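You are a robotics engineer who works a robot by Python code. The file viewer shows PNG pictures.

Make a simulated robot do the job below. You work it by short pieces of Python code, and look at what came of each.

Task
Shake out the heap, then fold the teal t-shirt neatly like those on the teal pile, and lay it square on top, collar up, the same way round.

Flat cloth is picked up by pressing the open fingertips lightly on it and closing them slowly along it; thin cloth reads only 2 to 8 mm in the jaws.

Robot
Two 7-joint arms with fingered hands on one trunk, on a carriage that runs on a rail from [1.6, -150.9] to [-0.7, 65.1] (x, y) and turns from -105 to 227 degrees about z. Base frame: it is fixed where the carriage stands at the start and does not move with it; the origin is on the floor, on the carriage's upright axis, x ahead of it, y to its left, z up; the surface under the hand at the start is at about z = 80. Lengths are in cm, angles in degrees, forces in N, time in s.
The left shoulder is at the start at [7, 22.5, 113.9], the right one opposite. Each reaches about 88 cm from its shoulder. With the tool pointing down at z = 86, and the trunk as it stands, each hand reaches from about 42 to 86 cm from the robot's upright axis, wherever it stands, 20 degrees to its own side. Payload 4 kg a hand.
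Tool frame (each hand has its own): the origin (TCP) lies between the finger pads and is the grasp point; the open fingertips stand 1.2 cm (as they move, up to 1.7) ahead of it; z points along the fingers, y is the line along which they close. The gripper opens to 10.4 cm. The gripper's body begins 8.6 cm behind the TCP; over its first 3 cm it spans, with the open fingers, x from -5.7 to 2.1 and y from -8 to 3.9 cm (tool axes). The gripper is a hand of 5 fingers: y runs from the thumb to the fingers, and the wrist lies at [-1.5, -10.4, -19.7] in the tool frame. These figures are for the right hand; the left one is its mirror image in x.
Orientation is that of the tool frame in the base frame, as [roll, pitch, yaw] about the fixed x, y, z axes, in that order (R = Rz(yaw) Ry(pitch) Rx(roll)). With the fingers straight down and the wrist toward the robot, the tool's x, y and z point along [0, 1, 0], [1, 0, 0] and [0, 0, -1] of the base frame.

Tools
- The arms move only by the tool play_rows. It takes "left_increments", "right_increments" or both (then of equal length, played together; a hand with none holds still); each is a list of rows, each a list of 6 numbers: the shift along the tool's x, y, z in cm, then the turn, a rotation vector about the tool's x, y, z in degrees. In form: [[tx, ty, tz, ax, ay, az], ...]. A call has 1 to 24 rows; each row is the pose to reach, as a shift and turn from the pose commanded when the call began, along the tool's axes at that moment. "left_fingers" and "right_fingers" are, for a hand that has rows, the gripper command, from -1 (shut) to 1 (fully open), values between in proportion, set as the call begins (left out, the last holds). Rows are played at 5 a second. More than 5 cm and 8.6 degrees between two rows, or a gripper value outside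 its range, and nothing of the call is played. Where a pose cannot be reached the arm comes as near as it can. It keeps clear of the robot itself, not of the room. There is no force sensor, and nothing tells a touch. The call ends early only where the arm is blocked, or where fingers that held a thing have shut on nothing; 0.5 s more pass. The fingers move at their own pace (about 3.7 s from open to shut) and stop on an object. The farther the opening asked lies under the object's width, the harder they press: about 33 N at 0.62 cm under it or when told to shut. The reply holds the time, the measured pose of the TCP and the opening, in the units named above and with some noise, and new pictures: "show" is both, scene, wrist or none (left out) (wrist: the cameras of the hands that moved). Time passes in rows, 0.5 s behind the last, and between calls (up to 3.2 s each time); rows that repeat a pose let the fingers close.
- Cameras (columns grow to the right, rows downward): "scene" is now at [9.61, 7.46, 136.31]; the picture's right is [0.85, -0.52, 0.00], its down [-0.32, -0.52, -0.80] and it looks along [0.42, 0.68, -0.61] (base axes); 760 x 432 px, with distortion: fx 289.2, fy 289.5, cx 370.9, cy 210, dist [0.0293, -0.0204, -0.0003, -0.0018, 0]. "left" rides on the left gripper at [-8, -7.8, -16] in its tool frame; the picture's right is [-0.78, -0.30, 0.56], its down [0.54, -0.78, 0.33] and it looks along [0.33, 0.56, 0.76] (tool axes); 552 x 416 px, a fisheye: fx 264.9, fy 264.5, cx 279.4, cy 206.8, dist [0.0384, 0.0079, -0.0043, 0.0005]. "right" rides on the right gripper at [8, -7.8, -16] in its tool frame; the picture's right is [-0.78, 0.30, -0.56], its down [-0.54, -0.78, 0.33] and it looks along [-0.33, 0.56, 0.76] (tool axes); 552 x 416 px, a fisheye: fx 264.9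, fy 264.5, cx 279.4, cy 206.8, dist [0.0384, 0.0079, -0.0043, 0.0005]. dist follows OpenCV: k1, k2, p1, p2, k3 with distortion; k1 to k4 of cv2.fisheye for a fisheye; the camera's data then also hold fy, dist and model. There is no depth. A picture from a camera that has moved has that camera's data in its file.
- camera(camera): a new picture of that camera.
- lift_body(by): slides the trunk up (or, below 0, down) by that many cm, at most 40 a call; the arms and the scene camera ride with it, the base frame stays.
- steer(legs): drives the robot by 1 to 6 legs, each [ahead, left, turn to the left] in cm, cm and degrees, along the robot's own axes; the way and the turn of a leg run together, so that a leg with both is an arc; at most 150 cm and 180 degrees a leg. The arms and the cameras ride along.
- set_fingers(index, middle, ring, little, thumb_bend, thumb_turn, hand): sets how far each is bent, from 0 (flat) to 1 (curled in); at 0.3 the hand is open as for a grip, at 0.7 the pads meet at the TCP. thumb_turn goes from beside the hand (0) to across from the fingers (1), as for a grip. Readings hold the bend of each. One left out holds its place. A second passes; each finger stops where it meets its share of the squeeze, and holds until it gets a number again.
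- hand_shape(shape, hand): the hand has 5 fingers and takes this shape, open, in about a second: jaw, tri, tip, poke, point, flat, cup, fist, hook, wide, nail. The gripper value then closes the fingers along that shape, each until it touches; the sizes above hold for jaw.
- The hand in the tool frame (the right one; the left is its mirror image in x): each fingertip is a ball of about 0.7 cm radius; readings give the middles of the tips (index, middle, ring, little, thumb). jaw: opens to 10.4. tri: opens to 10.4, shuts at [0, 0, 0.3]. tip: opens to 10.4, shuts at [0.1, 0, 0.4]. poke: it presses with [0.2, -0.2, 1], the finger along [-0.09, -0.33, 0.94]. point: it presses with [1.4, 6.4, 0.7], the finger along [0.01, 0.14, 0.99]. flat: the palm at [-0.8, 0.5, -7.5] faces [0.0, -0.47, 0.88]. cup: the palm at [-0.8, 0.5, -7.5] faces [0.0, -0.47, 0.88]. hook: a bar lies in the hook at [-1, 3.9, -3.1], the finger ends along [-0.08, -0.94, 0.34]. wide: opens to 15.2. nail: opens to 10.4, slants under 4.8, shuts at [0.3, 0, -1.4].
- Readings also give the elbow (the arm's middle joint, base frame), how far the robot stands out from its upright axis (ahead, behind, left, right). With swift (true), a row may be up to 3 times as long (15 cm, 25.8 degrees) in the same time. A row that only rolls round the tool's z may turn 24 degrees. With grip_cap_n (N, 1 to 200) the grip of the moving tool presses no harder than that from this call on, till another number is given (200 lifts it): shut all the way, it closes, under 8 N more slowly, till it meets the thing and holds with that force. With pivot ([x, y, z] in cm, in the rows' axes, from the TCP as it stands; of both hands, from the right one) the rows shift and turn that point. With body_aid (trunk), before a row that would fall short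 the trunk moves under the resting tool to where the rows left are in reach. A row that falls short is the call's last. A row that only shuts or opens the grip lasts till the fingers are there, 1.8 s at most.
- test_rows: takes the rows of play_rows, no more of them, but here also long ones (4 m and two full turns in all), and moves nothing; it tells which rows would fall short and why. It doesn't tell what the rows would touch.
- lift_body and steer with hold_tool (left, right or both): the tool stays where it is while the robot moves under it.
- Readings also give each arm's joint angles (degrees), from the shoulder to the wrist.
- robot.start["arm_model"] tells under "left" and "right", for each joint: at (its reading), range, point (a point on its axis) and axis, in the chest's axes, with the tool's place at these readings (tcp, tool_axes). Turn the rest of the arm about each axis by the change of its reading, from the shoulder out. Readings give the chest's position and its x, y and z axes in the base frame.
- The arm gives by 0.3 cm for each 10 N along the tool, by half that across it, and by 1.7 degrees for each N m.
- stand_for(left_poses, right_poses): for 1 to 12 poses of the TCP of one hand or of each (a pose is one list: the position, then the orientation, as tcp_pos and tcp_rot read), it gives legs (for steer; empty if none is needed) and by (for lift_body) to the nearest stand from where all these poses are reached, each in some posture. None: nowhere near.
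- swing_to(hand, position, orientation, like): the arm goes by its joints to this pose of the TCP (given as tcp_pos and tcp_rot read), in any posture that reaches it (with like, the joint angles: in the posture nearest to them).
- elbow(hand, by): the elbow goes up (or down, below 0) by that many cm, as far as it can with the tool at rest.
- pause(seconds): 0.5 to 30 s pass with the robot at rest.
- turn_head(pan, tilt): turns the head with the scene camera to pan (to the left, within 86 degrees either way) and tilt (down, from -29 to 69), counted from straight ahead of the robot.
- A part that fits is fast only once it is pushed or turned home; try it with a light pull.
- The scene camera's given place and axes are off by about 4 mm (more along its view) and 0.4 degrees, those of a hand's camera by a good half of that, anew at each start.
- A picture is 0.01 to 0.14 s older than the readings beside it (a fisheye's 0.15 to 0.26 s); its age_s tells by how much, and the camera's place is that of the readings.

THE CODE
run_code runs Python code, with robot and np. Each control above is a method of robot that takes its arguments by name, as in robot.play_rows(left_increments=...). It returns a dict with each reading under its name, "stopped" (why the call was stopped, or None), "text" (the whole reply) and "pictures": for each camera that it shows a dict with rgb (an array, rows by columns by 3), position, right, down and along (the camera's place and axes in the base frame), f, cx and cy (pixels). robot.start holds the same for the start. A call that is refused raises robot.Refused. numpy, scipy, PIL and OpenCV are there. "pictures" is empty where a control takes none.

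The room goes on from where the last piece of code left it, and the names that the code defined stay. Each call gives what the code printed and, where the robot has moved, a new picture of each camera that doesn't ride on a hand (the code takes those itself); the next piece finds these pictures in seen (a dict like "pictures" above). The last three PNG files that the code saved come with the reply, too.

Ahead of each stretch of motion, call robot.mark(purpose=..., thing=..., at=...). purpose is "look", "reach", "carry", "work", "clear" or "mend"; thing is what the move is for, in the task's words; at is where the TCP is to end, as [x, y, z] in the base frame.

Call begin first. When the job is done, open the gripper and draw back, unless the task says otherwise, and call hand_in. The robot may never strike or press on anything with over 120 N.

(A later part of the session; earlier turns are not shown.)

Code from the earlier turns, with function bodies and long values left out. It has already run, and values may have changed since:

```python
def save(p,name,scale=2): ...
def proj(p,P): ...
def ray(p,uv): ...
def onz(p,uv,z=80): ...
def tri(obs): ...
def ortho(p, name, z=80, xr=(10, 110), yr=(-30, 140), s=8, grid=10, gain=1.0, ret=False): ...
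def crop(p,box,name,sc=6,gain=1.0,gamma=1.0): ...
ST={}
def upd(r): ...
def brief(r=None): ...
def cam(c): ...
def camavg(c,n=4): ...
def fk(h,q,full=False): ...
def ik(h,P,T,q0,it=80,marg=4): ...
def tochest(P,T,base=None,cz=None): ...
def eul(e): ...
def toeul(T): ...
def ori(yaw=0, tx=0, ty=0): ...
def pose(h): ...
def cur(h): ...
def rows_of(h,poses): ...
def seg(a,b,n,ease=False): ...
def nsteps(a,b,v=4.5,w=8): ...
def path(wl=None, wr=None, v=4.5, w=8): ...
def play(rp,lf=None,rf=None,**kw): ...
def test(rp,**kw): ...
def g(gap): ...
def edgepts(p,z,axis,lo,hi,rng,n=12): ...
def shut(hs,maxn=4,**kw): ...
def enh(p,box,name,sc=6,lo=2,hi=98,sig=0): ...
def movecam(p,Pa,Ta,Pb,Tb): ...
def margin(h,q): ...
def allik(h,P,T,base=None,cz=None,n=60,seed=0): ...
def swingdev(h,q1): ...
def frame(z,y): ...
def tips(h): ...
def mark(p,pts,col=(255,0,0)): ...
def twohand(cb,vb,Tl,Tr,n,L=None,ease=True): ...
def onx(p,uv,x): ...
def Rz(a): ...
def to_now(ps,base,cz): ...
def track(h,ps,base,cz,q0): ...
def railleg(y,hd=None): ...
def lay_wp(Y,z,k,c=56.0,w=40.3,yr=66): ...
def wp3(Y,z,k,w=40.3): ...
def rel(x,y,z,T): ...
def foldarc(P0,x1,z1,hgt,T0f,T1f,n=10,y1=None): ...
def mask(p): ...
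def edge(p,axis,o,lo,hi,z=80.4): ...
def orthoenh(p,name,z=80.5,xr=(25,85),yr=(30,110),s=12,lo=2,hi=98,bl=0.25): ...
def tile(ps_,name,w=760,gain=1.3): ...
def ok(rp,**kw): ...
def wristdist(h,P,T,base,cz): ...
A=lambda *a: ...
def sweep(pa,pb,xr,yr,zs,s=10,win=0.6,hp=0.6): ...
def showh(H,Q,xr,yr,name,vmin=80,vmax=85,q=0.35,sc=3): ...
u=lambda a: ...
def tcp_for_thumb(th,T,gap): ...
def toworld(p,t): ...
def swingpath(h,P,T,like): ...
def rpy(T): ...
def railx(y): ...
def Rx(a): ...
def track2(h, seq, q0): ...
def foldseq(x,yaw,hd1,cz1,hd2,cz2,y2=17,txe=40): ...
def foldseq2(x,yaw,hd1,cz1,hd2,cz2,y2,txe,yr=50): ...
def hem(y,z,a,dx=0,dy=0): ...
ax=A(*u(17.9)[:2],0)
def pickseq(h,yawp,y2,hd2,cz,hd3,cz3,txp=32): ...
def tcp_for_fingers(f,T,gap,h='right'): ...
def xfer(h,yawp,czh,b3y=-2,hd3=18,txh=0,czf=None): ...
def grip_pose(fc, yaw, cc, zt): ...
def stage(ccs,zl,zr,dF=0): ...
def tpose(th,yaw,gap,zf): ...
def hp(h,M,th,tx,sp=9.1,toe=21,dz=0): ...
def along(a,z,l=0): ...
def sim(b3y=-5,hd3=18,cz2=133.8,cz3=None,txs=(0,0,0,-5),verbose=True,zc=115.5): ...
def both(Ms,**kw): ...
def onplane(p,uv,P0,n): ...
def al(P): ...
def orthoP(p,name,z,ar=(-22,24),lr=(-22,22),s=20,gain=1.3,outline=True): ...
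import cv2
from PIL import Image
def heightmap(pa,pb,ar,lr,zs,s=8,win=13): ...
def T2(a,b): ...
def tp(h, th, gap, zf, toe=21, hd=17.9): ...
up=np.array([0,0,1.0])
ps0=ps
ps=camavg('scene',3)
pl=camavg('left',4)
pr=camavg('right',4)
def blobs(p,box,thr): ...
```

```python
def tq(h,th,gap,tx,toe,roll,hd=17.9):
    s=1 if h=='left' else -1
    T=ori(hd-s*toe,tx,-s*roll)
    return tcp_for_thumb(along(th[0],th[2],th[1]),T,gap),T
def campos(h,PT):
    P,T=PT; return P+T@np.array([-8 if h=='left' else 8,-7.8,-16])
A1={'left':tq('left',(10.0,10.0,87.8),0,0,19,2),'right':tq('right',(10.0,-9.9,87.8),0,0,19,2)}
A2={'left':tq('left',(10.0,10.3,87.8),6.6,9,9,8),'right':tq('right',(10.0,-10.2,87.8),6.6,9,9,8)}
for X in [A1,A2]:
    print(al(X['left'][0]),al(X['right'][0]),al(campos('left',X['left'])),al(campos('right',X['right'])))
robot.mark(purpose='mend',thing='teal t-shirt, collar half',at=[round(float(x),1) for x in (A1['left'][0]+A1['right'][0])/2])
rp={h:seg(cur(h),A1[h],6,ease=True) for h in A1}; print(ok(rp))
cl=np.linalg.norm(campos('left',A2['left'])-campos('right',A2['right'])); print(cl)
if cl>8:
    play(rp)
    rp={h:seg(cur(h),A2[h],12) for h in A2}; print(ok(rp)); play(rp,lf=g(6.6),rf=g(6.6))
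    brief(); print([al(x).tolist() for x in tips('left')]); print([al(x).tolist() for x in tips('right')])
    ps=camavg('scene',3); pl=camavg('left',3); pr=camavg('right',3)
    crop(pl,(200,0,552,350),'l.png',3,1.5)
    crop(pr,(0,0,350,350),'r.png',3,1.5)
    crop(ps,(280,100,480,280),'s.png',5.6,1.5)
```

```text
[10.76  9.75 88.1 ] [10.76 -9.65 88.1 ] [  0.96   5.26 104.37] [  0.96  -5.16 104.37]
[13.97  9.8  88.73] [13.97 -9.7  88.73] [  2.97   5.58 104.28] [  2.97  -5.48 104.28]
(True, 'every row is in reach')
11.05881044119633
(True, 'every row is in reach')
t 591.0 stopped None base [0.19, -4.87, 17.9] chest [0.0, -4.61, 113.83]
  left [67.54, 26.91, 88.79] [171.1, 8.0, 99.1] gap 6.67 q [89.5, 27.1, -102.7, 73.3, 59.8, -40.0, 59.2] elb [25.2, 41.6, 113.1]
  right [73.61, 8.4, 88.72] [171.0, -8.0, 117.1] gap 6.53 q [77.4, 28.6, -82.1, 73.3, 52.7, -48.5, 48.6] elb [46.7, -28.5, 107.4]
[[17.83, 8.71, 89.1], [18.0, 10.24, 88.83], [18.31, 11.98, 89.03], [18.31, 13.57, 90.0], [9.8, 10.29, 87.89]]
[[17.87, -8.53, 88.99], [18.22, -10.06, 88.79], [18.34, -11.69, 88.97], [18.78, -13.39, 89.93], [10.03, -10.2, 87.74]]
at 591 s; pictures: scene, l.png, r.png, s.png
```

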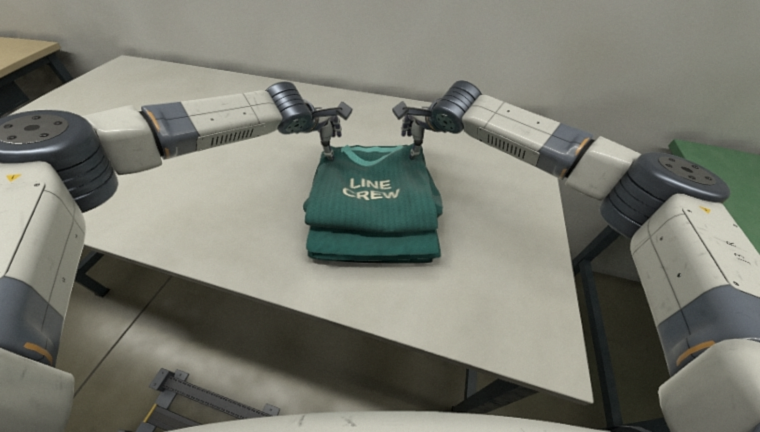

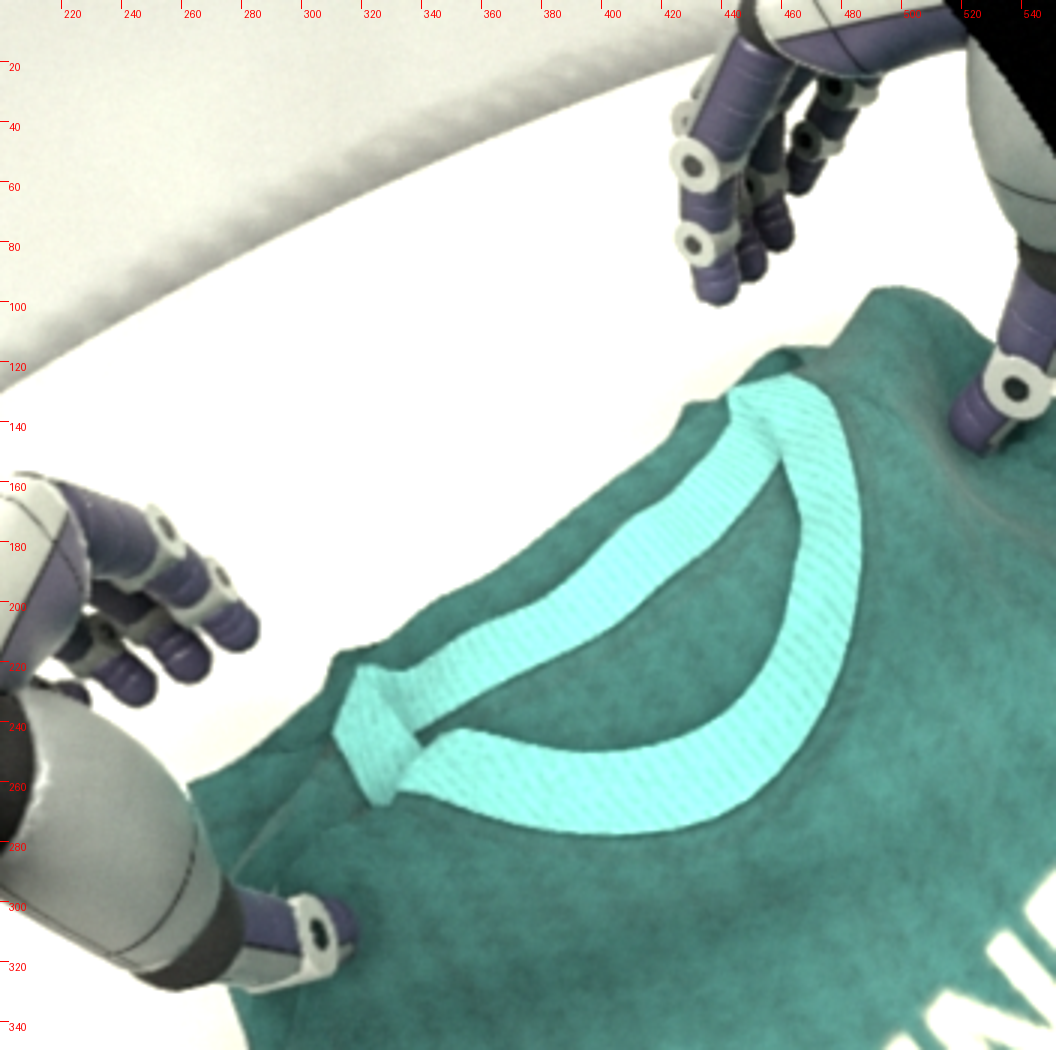

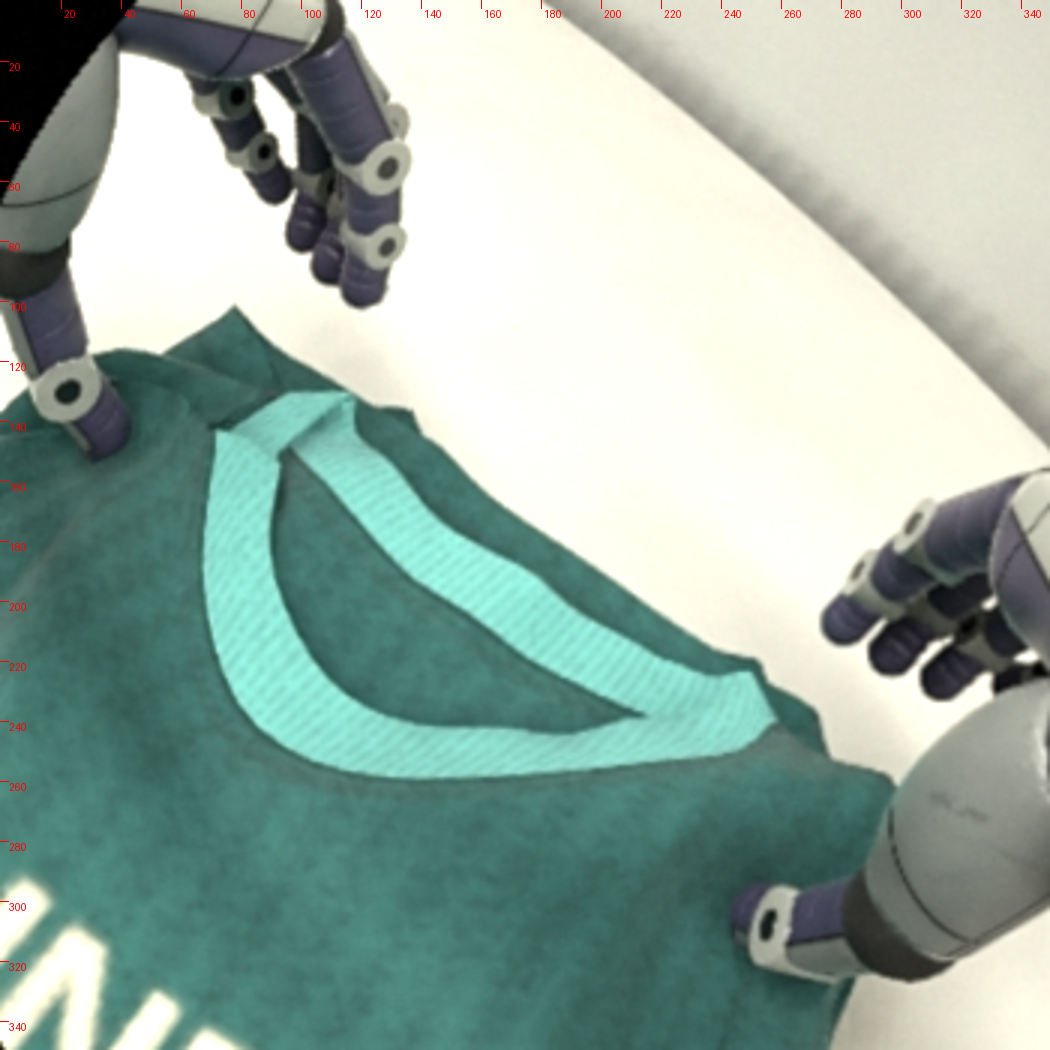

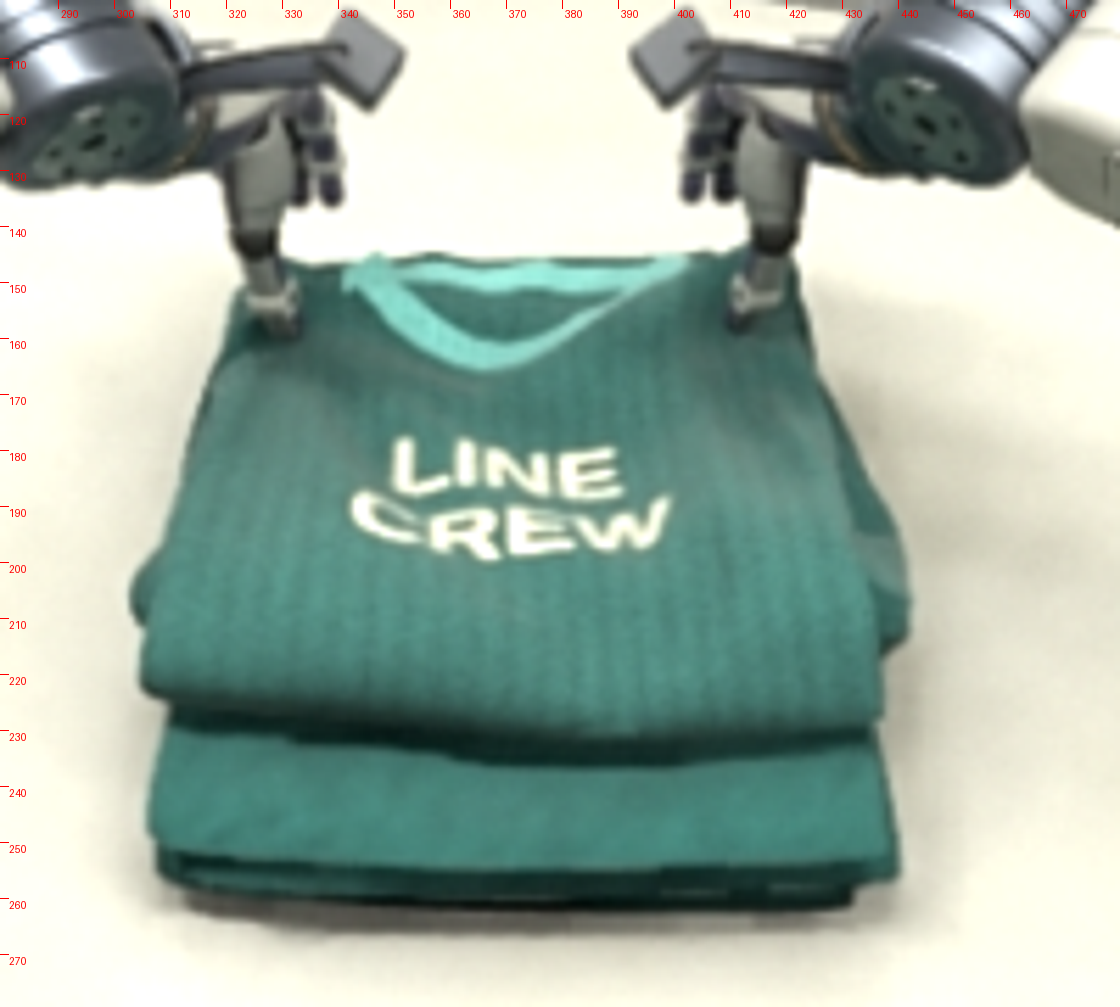

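```python
pl=camavg('left',5); pr=camavg('right',5)
print('R tip',T2((pl,(442.5,131)),(pr,(251,223.5))))
print('L tip',T2((pl,(320,221.5)),(pr,(117.5,131))))
print('L hem corner',T2((pl,(262.5,262)),(pr,(78,102))))
print('R hem',T2((pl,(462,116)),(pr,(272,236))))
print('R sh corner',T2((pl,(492,96)),(pr,(295,258))))
print('L kink',T2((pl,(326,268)),(pr,(72,143))))
for z in [88]:
    orthoP(pl,'a.png',z,ar=(5,21),lr=(-15,15),s=44,gain=1.8,outline=False); orthoP(pr,'b.png',z,ar=(5,21),lr=(-15,15),s=44,gain=1.8,outline=False)
a=Image.open('a.png');b=Image.open('b.png');I=Image.new('RGB',(a.width,a.height*2));I.paste(a,(0,0));I.paste(b,(0,a.height));I.save('s.png')
crop(pl,(245,200,365,320),'l.png',8.5,2.3)
crop(pr,(10,85,140,185),'r.png',8.5,2.3)
```

```text
R tip ([16.34, -7.13, 86.9], 0.19)
L tip ([15.32, 6.35, 87.89], 0.1)
L hem corner ([15.66, 12.21, 87.24], 0.11)
R hem ([15.62, -8.95, 87.94], 0.24)
R sh corner ([13.72, -10.72, 89.93], 0.13)
L kink ([11.59, 7.71, 88.12], 0.15)
at 591 s; pictures: s.png, l.png, r.png
```

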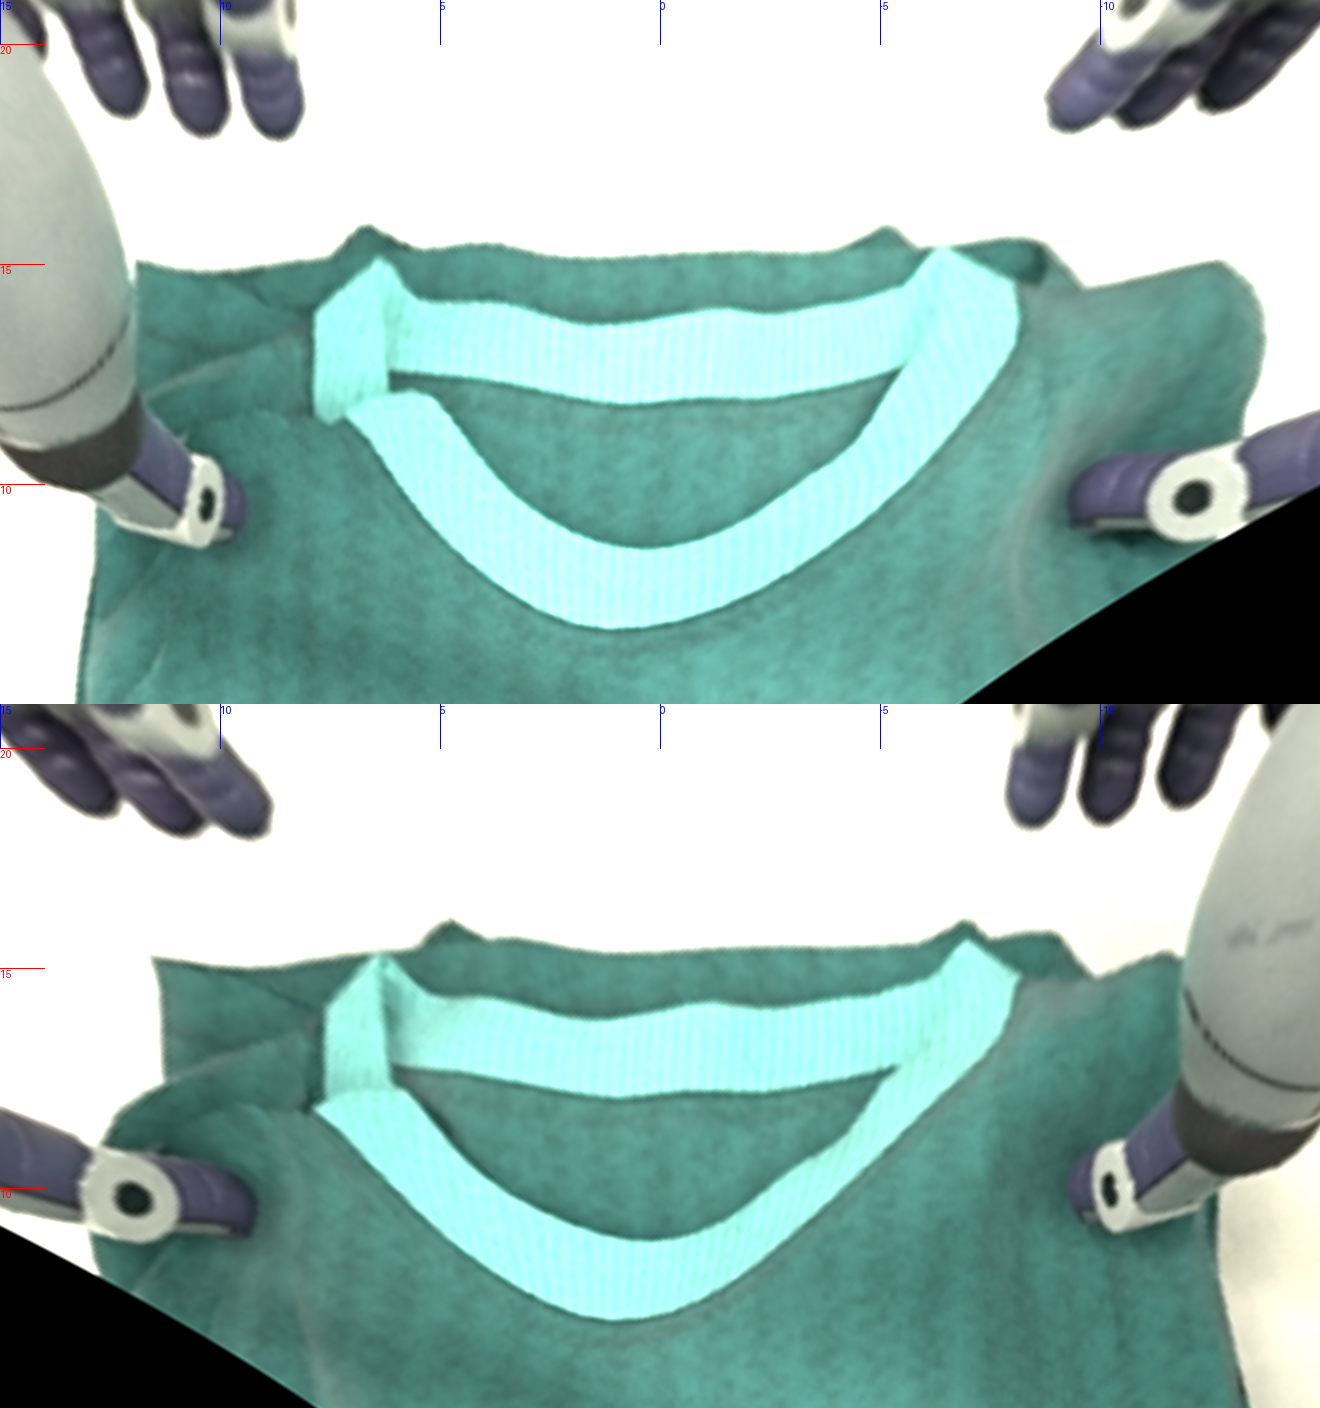

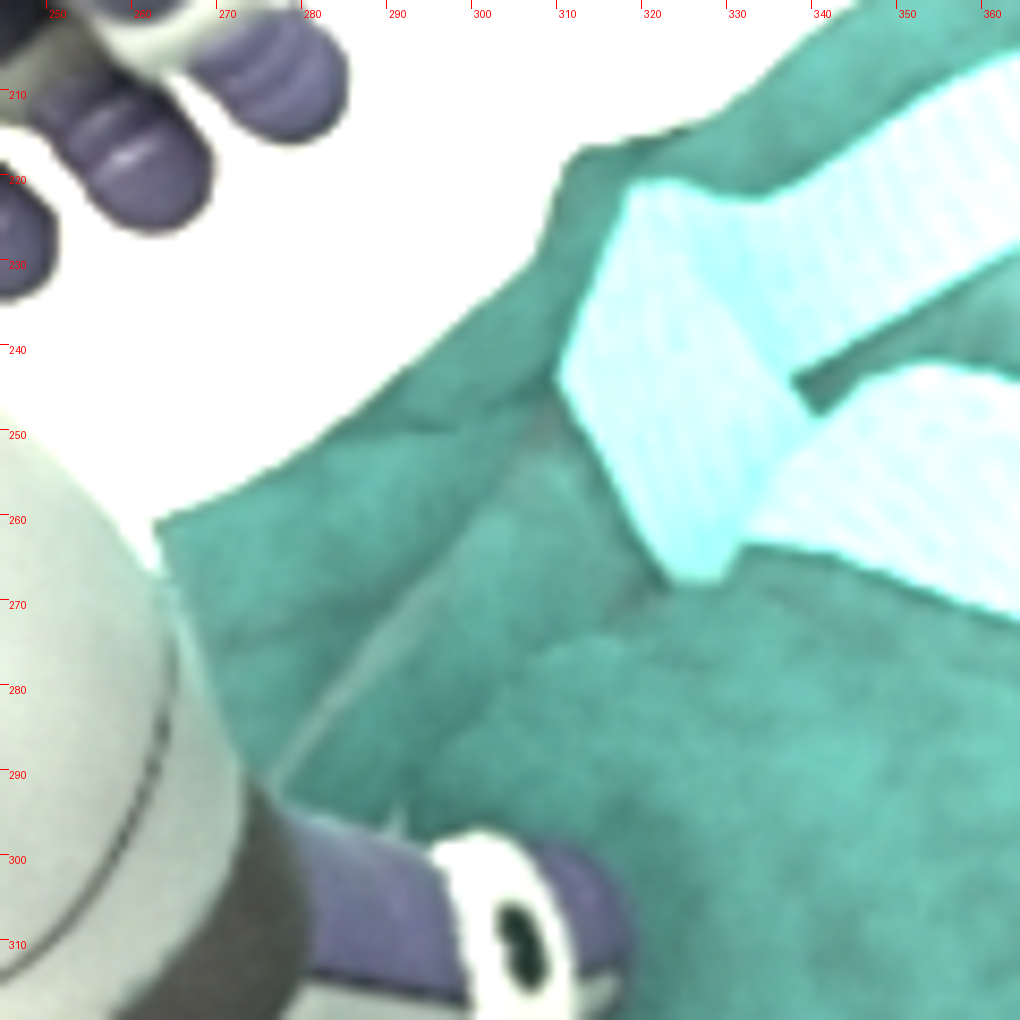

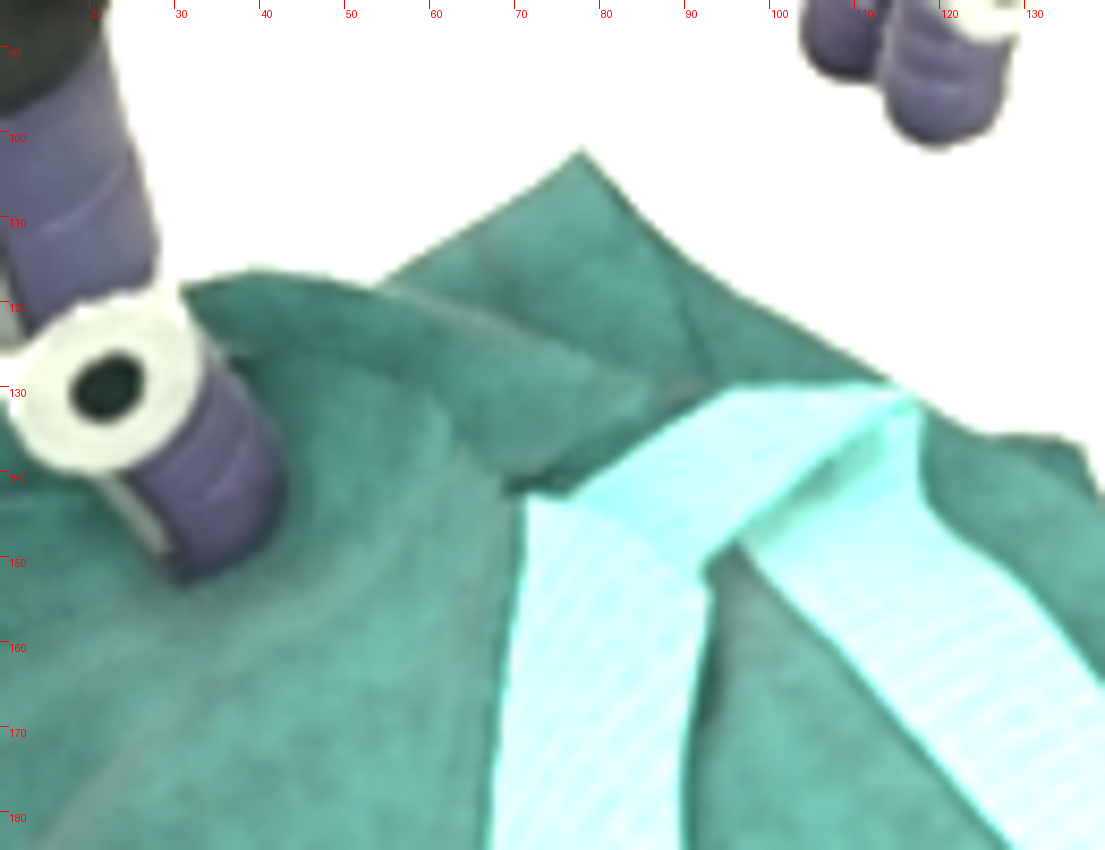

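```python
B1={'left':tq('left',(10.0,10.3,87.1),6.6,-7,9,7),'right':tq('right',(10.1,-10.2,87.1),6.6,-7,9,7)}
print(al(B1['left'][0]),al(campos('left',B1['left'])),al(campos('right',B1['right'])))
robot.mark(purpose='mend',thing='folded teal t-shirt, collar end',at=[round(float(x),1) for x in (B1['left'][0]+B1['right'][0])/2])
rp={h:seg(cur(h),B1[h],5,ease=True) for h in B1}; print(ok(rp)); play(rp)
brief(); print([al(x).tolist() for x in tips('left')]); print([al(x).tolist() for x in tips('right')])
print(al(pose('left')[0])-al(B1['left'][0]), al(pose('right')[0])-al(B1['right'][0]))
ps=camavg('scene',3); pl=camavg('left',3); pr=camavg('right',3)
crop(pl,(220,30,552,350),'l.png',3.3,1.7)
crop(pr,(0,30,340,350),'r.png',3.3,1.7)
```

```text
[14.05  9.63 86.9 ] [  7.41   4.72 104.58] [  7.51  -4.62 104.58]
(True, 'every row is in reach')
t 592.6 stopped None base [0.19, -4.87, 17.9] chest [-0.05, -4.62, 113.83]
  left [67.67, 26.74, 87.1] [-173.1, 7.4, 98.9] gap 6.51 q [88.6, 18.0, -100.5, 53.8, 86.1, -50.6, 32.5] elb [28.5, 37.3, 112.7]
  right [73.68, 8.65, 87.01] [-173.2, -7.1, 116.9] gap 6.44 q [80.6, 18.9, -82.5, 53.5, 72.5, -58.3, 29.4] elb [47.2, -22.6, 108.7]
[[17.79, 8.37, 86.32], [17.95, 9.9, 86.07], [18.39, 11.61, 86.26], [18.72, 13.15, 87.28], [10.02, 10.29, 87.31]]
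[[17.9, -8.2, 86.19], [18.24, -9.73, 85.98], [18.48, -11.35, 86.21], [19.22, -12.98, 87.11], [10.08, -10.14, 87.15]]
[-0.05 -0.03  0.2 ] [0.01 0.07 0.11]
at 593 s; pictures: scene, l.png, r.png
```

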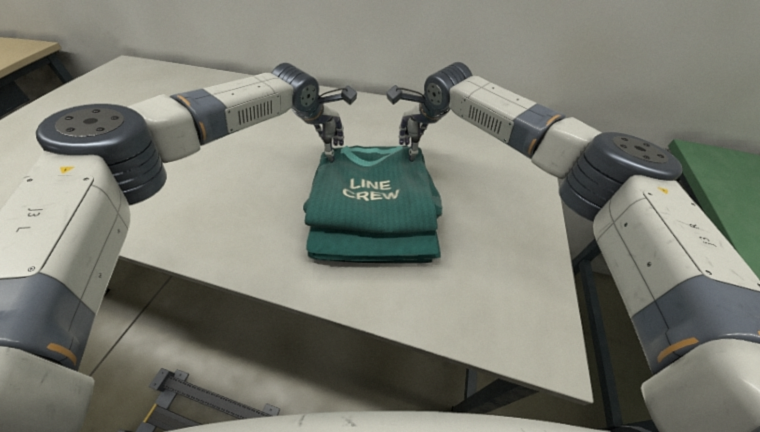

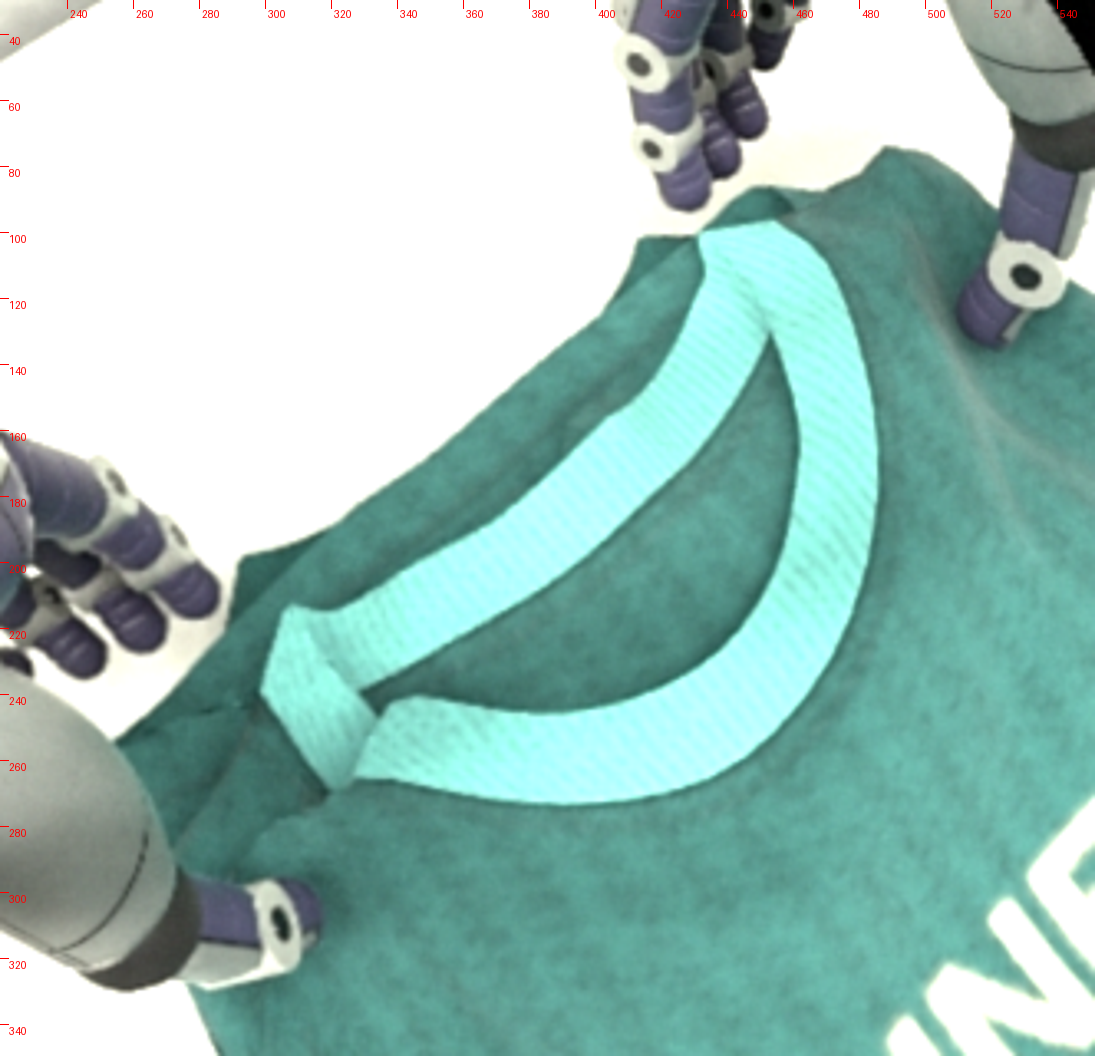

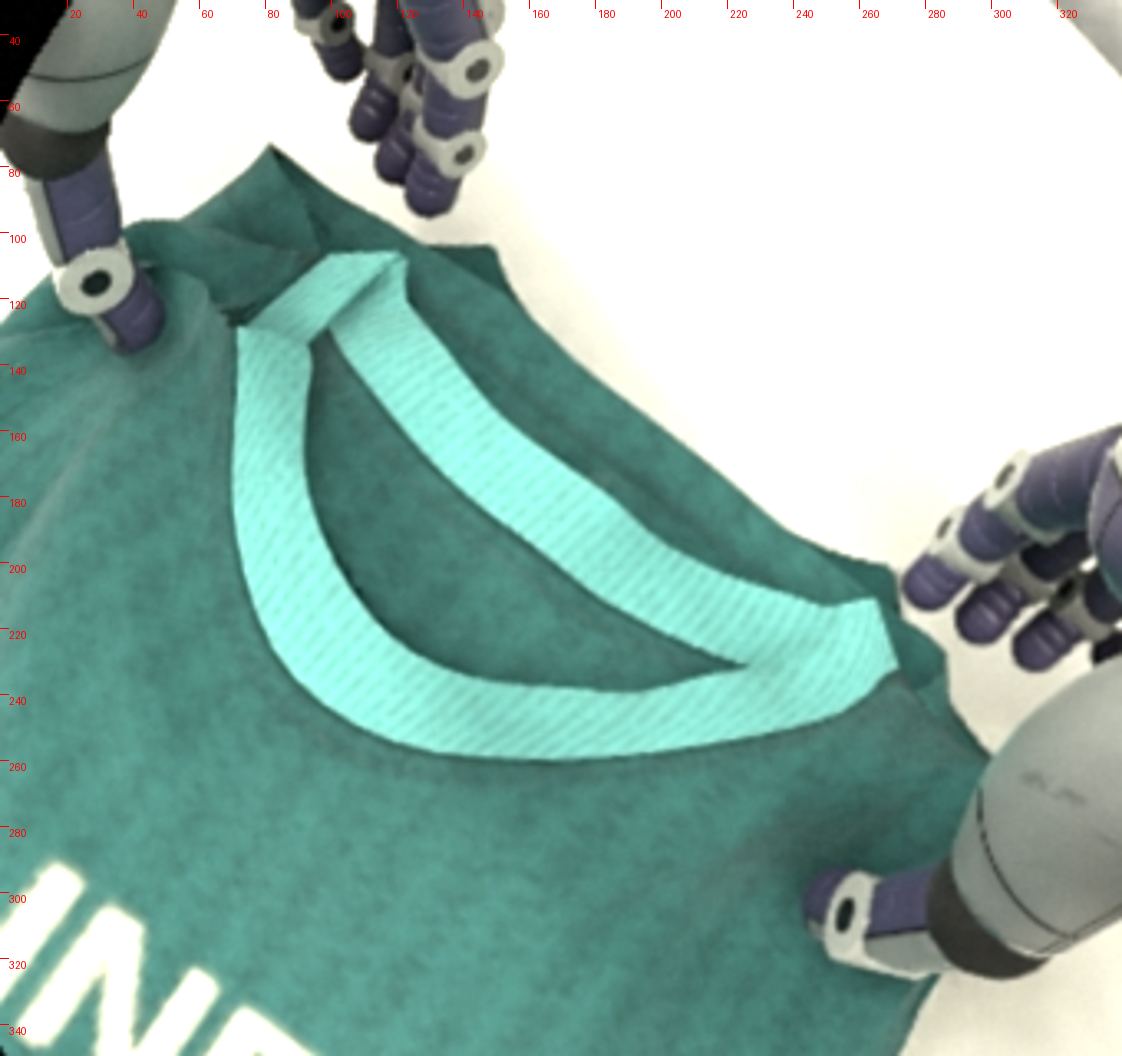

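```python
rp={'left':[],'right':[]}
n=12
for i in range(1,n+1):
    gp=max(6.6-0.56*i,0); zt=86.9-0.25*i/n
    tx=max(-15,np.degrees(np.arcsin(np.clip((85.85-zt+0.1)/(gp+1.6),-1,1))))
    rp['left'].append(tq('left',(10.0+0.3*i/n,10.3,zt-0.08),gp,tx,9,6))
    rp['right'].append(tq('right',(10.1+0.3*i/n,-10.2,zt),gp,tx,9,6))
print(ok(rp), al(campos('left',rp['left'][-1])),al(campos('right',rp['right'][-1])))
play(rp,lf=-1,rf=-1)
shut(['left','right'],1)
print([al(x).tolist() for x in tips('left')]); print([al(x).tolist() for x in tips('right')])
C1={h:(cur(h)[0]+5.5*up-1.0*ax,ori(17.9-(1 if h=='left' else -1)*12,-12,-(1 if h=='left' else -1)*4)) for h in ['left','right']}
rp={h:seg(cur(h),C1[h],5,ease=True) for h in C1}; play(rp)
brief(); print(np.round(ST['left_fingertips'],2)[[0,1,4]],np.round(ST['right_fingertips'],2)[[0,1,4]])
ps=camavg('scene',3); pl=camavg('left',3); pr=camavg('right',3)
crop(pl,(220,30,552,350),'l.png',3.3,1.7)
crop(pr,(0,30,340,350),'r.png',3.3,1.7)
crop(ps,(280,100,480,280),'s.png',5.6,1.5)
```

```text
(True, 'every row is in reach') [  6.83   4.65 104.87] [  6.93  -4.55 104.95]
left gap 0.0 [0.71, 0.72, 0.72, 0.72, 0.59, 1.0] [[-0.61, 0.0, 0.36], [1.22, 0.03, 0.25], [2.76, -0.01, 0.02], [4.36, 0.22, -1.14], [-0.18, -1.82, 0.2]]
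right gap 0.0 [0.68, 0.71, 0.72, 0.72, 0.64, 1.0] [[0.75, 0.48, 0.5], [-1.18, 0.36, 0.44], [-2.73, 0.02, -0.06], [-4.18, 0.05, -1.23], [0.08, -1.44, 0.29]]
[[10.83, 9.5, 86.76], [11.18, 11.3, 86.66], [11.44, 12.83, 86.72], [12.22, 14.44, 87.6], [9.21, 10.26, 87.33]]
[[11.43, -9.08, 86.71], [11.63, -11.0, 86.59], [11.69, -12.61, 86.99], [12.26, -14.1, 87.96], [9.76, -10.09, 87.32]]
t 598.5 stopped None base [0.19, -4.87, 17.9] chest [0.05, -4.58, 113.83]
  left [63.81, 26.07, 92.11] [-168.2, 4.1, 95.9] gap 0.0 q [95.2, 21.6, -100.9, 63.2, 88.6, -60.4, 32.7] elb [27.2, 39.0, 116.4]
  right [70.15, 6.93, 92.14] [-168.2, -4.0, 119.9] gap 0.0 q [86.1, 22.7, -83.2, 63.1, 75.6, -69.1, 30.3] elb [47.6, -24.8, 111.9]
[[-0.66  0.14  0.4 ]
 [ 0.96  0.09  0.51]
 [-0.19 -1.78  0.36]] [[ 0.75  0.48  0.5 ]
 [-1.08  0.22  0.42]
 [ 0.08 -1.44  0.29]]
at 599 s; pictures: scene, l.png, r.png, s.png
```

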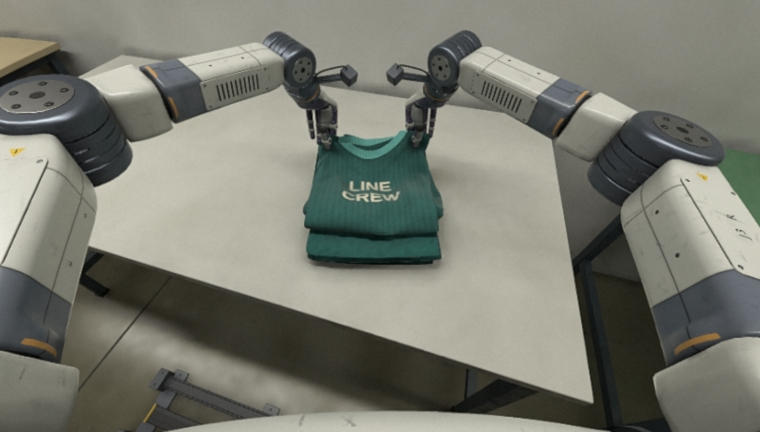

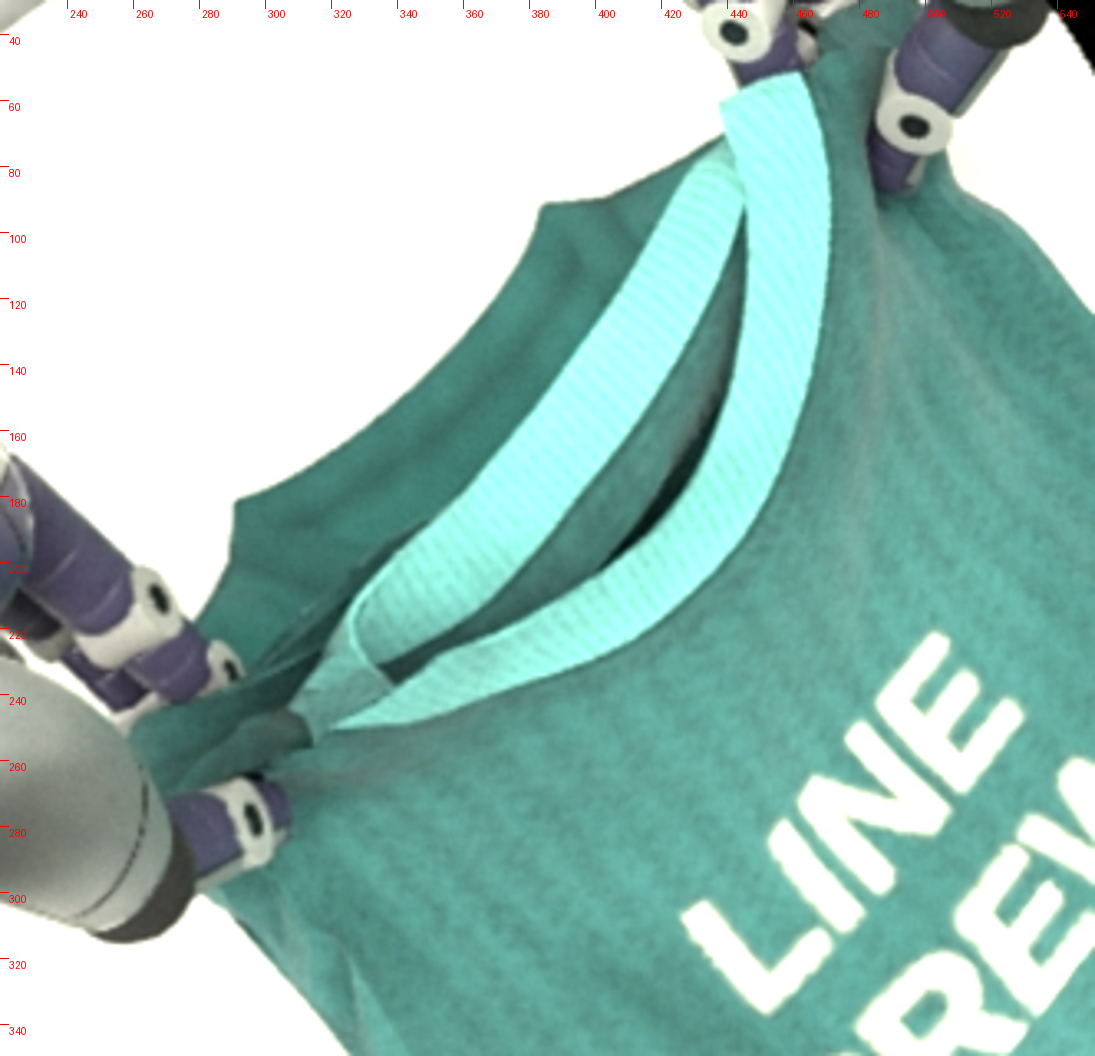

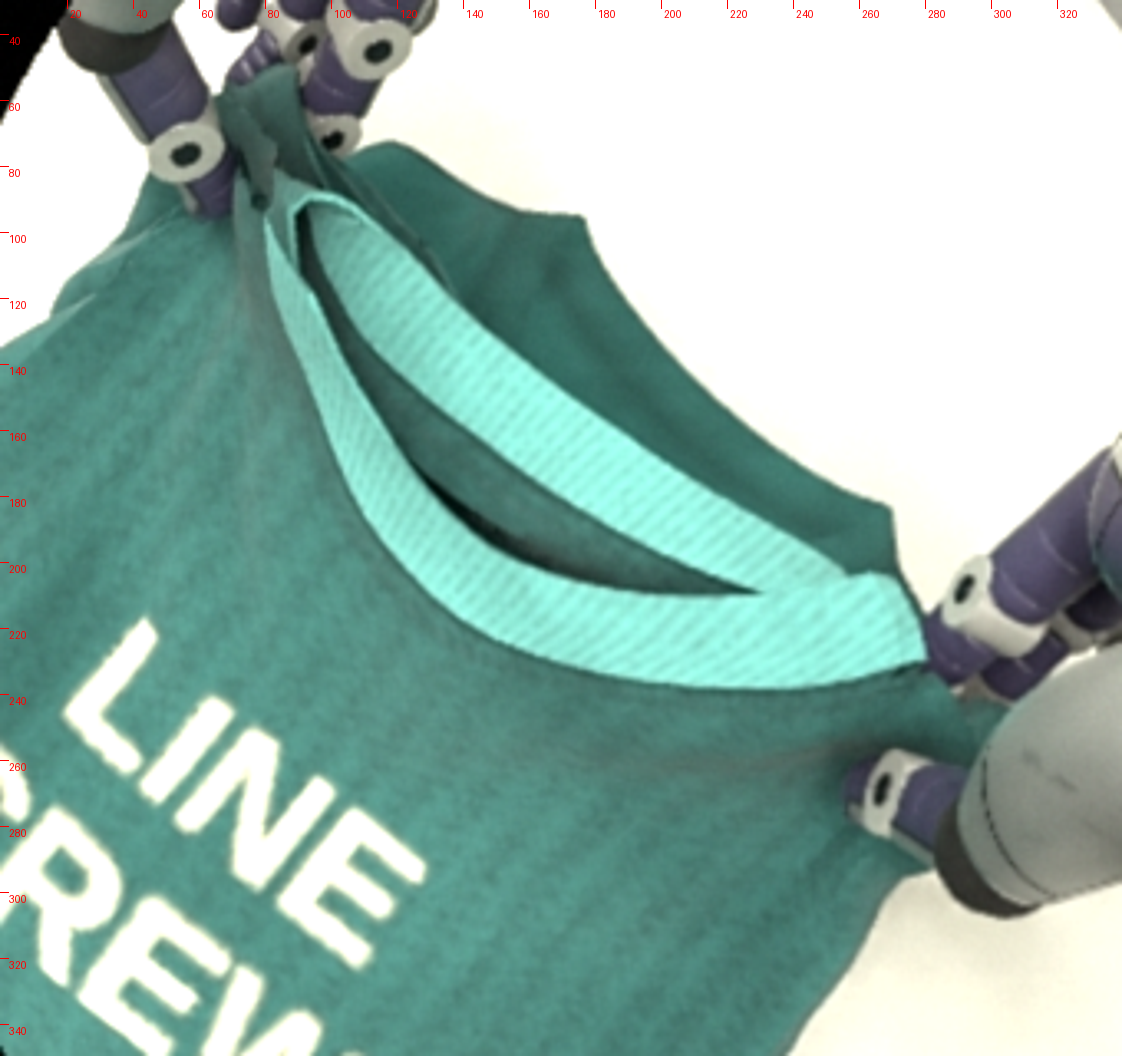

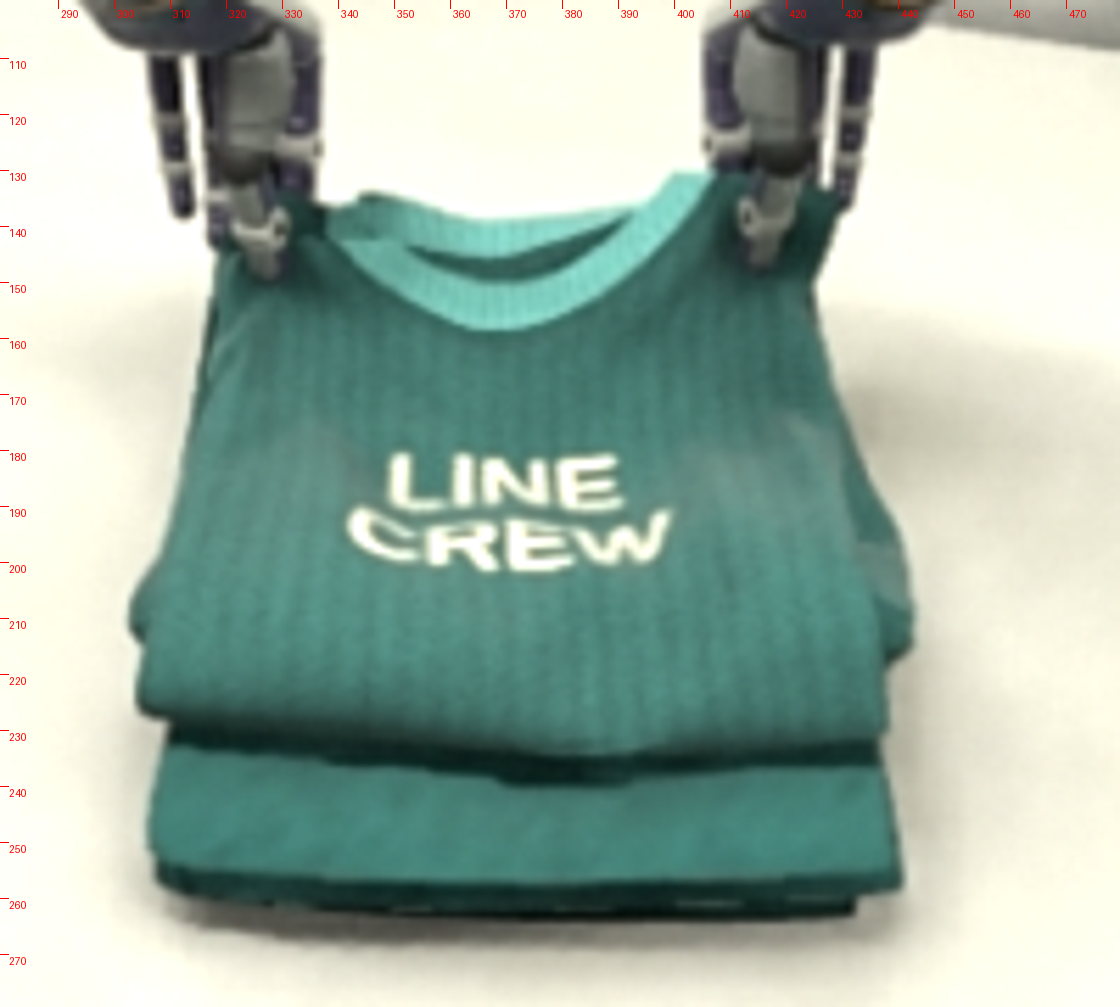

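```python
print('pile L tip',T2((pl,(291,181.5)),(pr,(176,95))),'R tip',T2((pl,(384,91.5)),(pr,(269,184))))
print('before: L [18.14,6.77,85.23]  R [17.91,-6.91,85.73]')
print([al(onz(ps,uv,85)).tolist() for uv in [(307,251),(370,257),(440,255)]],[al(onz(ps0,uv,85)).tolist() for uv in [(307,248),(370,254.5),(440,252)]])
a=np.asarray(ps['rgb']).astype(float).mean(2); b=np.asarray(ps0['rgb']).astype(float).mean(2)
for c in [315,370,425]:
    print(c,[ (r_,int(a[r_,c-2:c+3].mean()),int(b[r_,c-2:c+3].mean())) for r_ in range(250,268)])
print(ps['position'],ps0['position'])
crop(pl,(420,0,540,110),'l.png',9,2.3)
crop(pr,(30,30,150,140),'r.png',9,2.3)
```

```text
pile L tip ([17.84, 6.95, 85.1], 0.03) R tip ([17.61, -6.99, 85.6], 0.03)
before: L [18.14,6.77,85.23]  R [17.91,-6.91,85.73]
[[-16.43, 13.17, 85.0], [-17.84, 0.66, 85.0], [-17.42, -13.13, 85.0]] [[-15.75, 13.26, 85.0], [-17.3, 0.65, 85.0], [-16.75, -13.25, 85.0]]
315 [(250, 70, 64), (251, 70, 62), (252, 67, 52), (253, 66, 24), (254, 61, 18), (255, 45, 30), (256, 30, 44), (257, 26, 42), (258, 25, 38), (259, 30, 54), (260, 49, 67), (261, 67, 69), (262, 73, 77), (263, 75, 110), (264, 78, 136), (265, 96, 142), (266, 120, 144), (267, 138, 147)]
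370 [(250, 71, 68), (251, 72, 68), (252, 71, 69), (253, 71, 70), (254, 71, 66), (255, 71, 45), (256, 71, 25), (257, 55, 23), (258, 30, 24), (259, 20, 26), (260, 22, 31), (261, 25, 10), (262, 22, 18), (263, 10, 54), (264, 30, 59), (265, 56, 61), (266, 59, 74), (267, 66, 104)]
425 [(250, 72, 69), (251, 70, 68), (252, 69, 68), (253, 68, 63), (254, 68, 48), (255, 64, 31), (256, 47, 28), (257, 33, 29), (258, 31, 36), (259, 32, 30), (260, 39, 21), (261, 26, 16), (262, 17, 31), (263, 23, 74), (264, 59, 85), (265, 91, 91), (266, 97, 111), (267, 99, 129)]
[ 12.24  -0.67 134.41] [ 12.2   -0.69 134.41]
at 599 s; pictures: l.png, r.png
```

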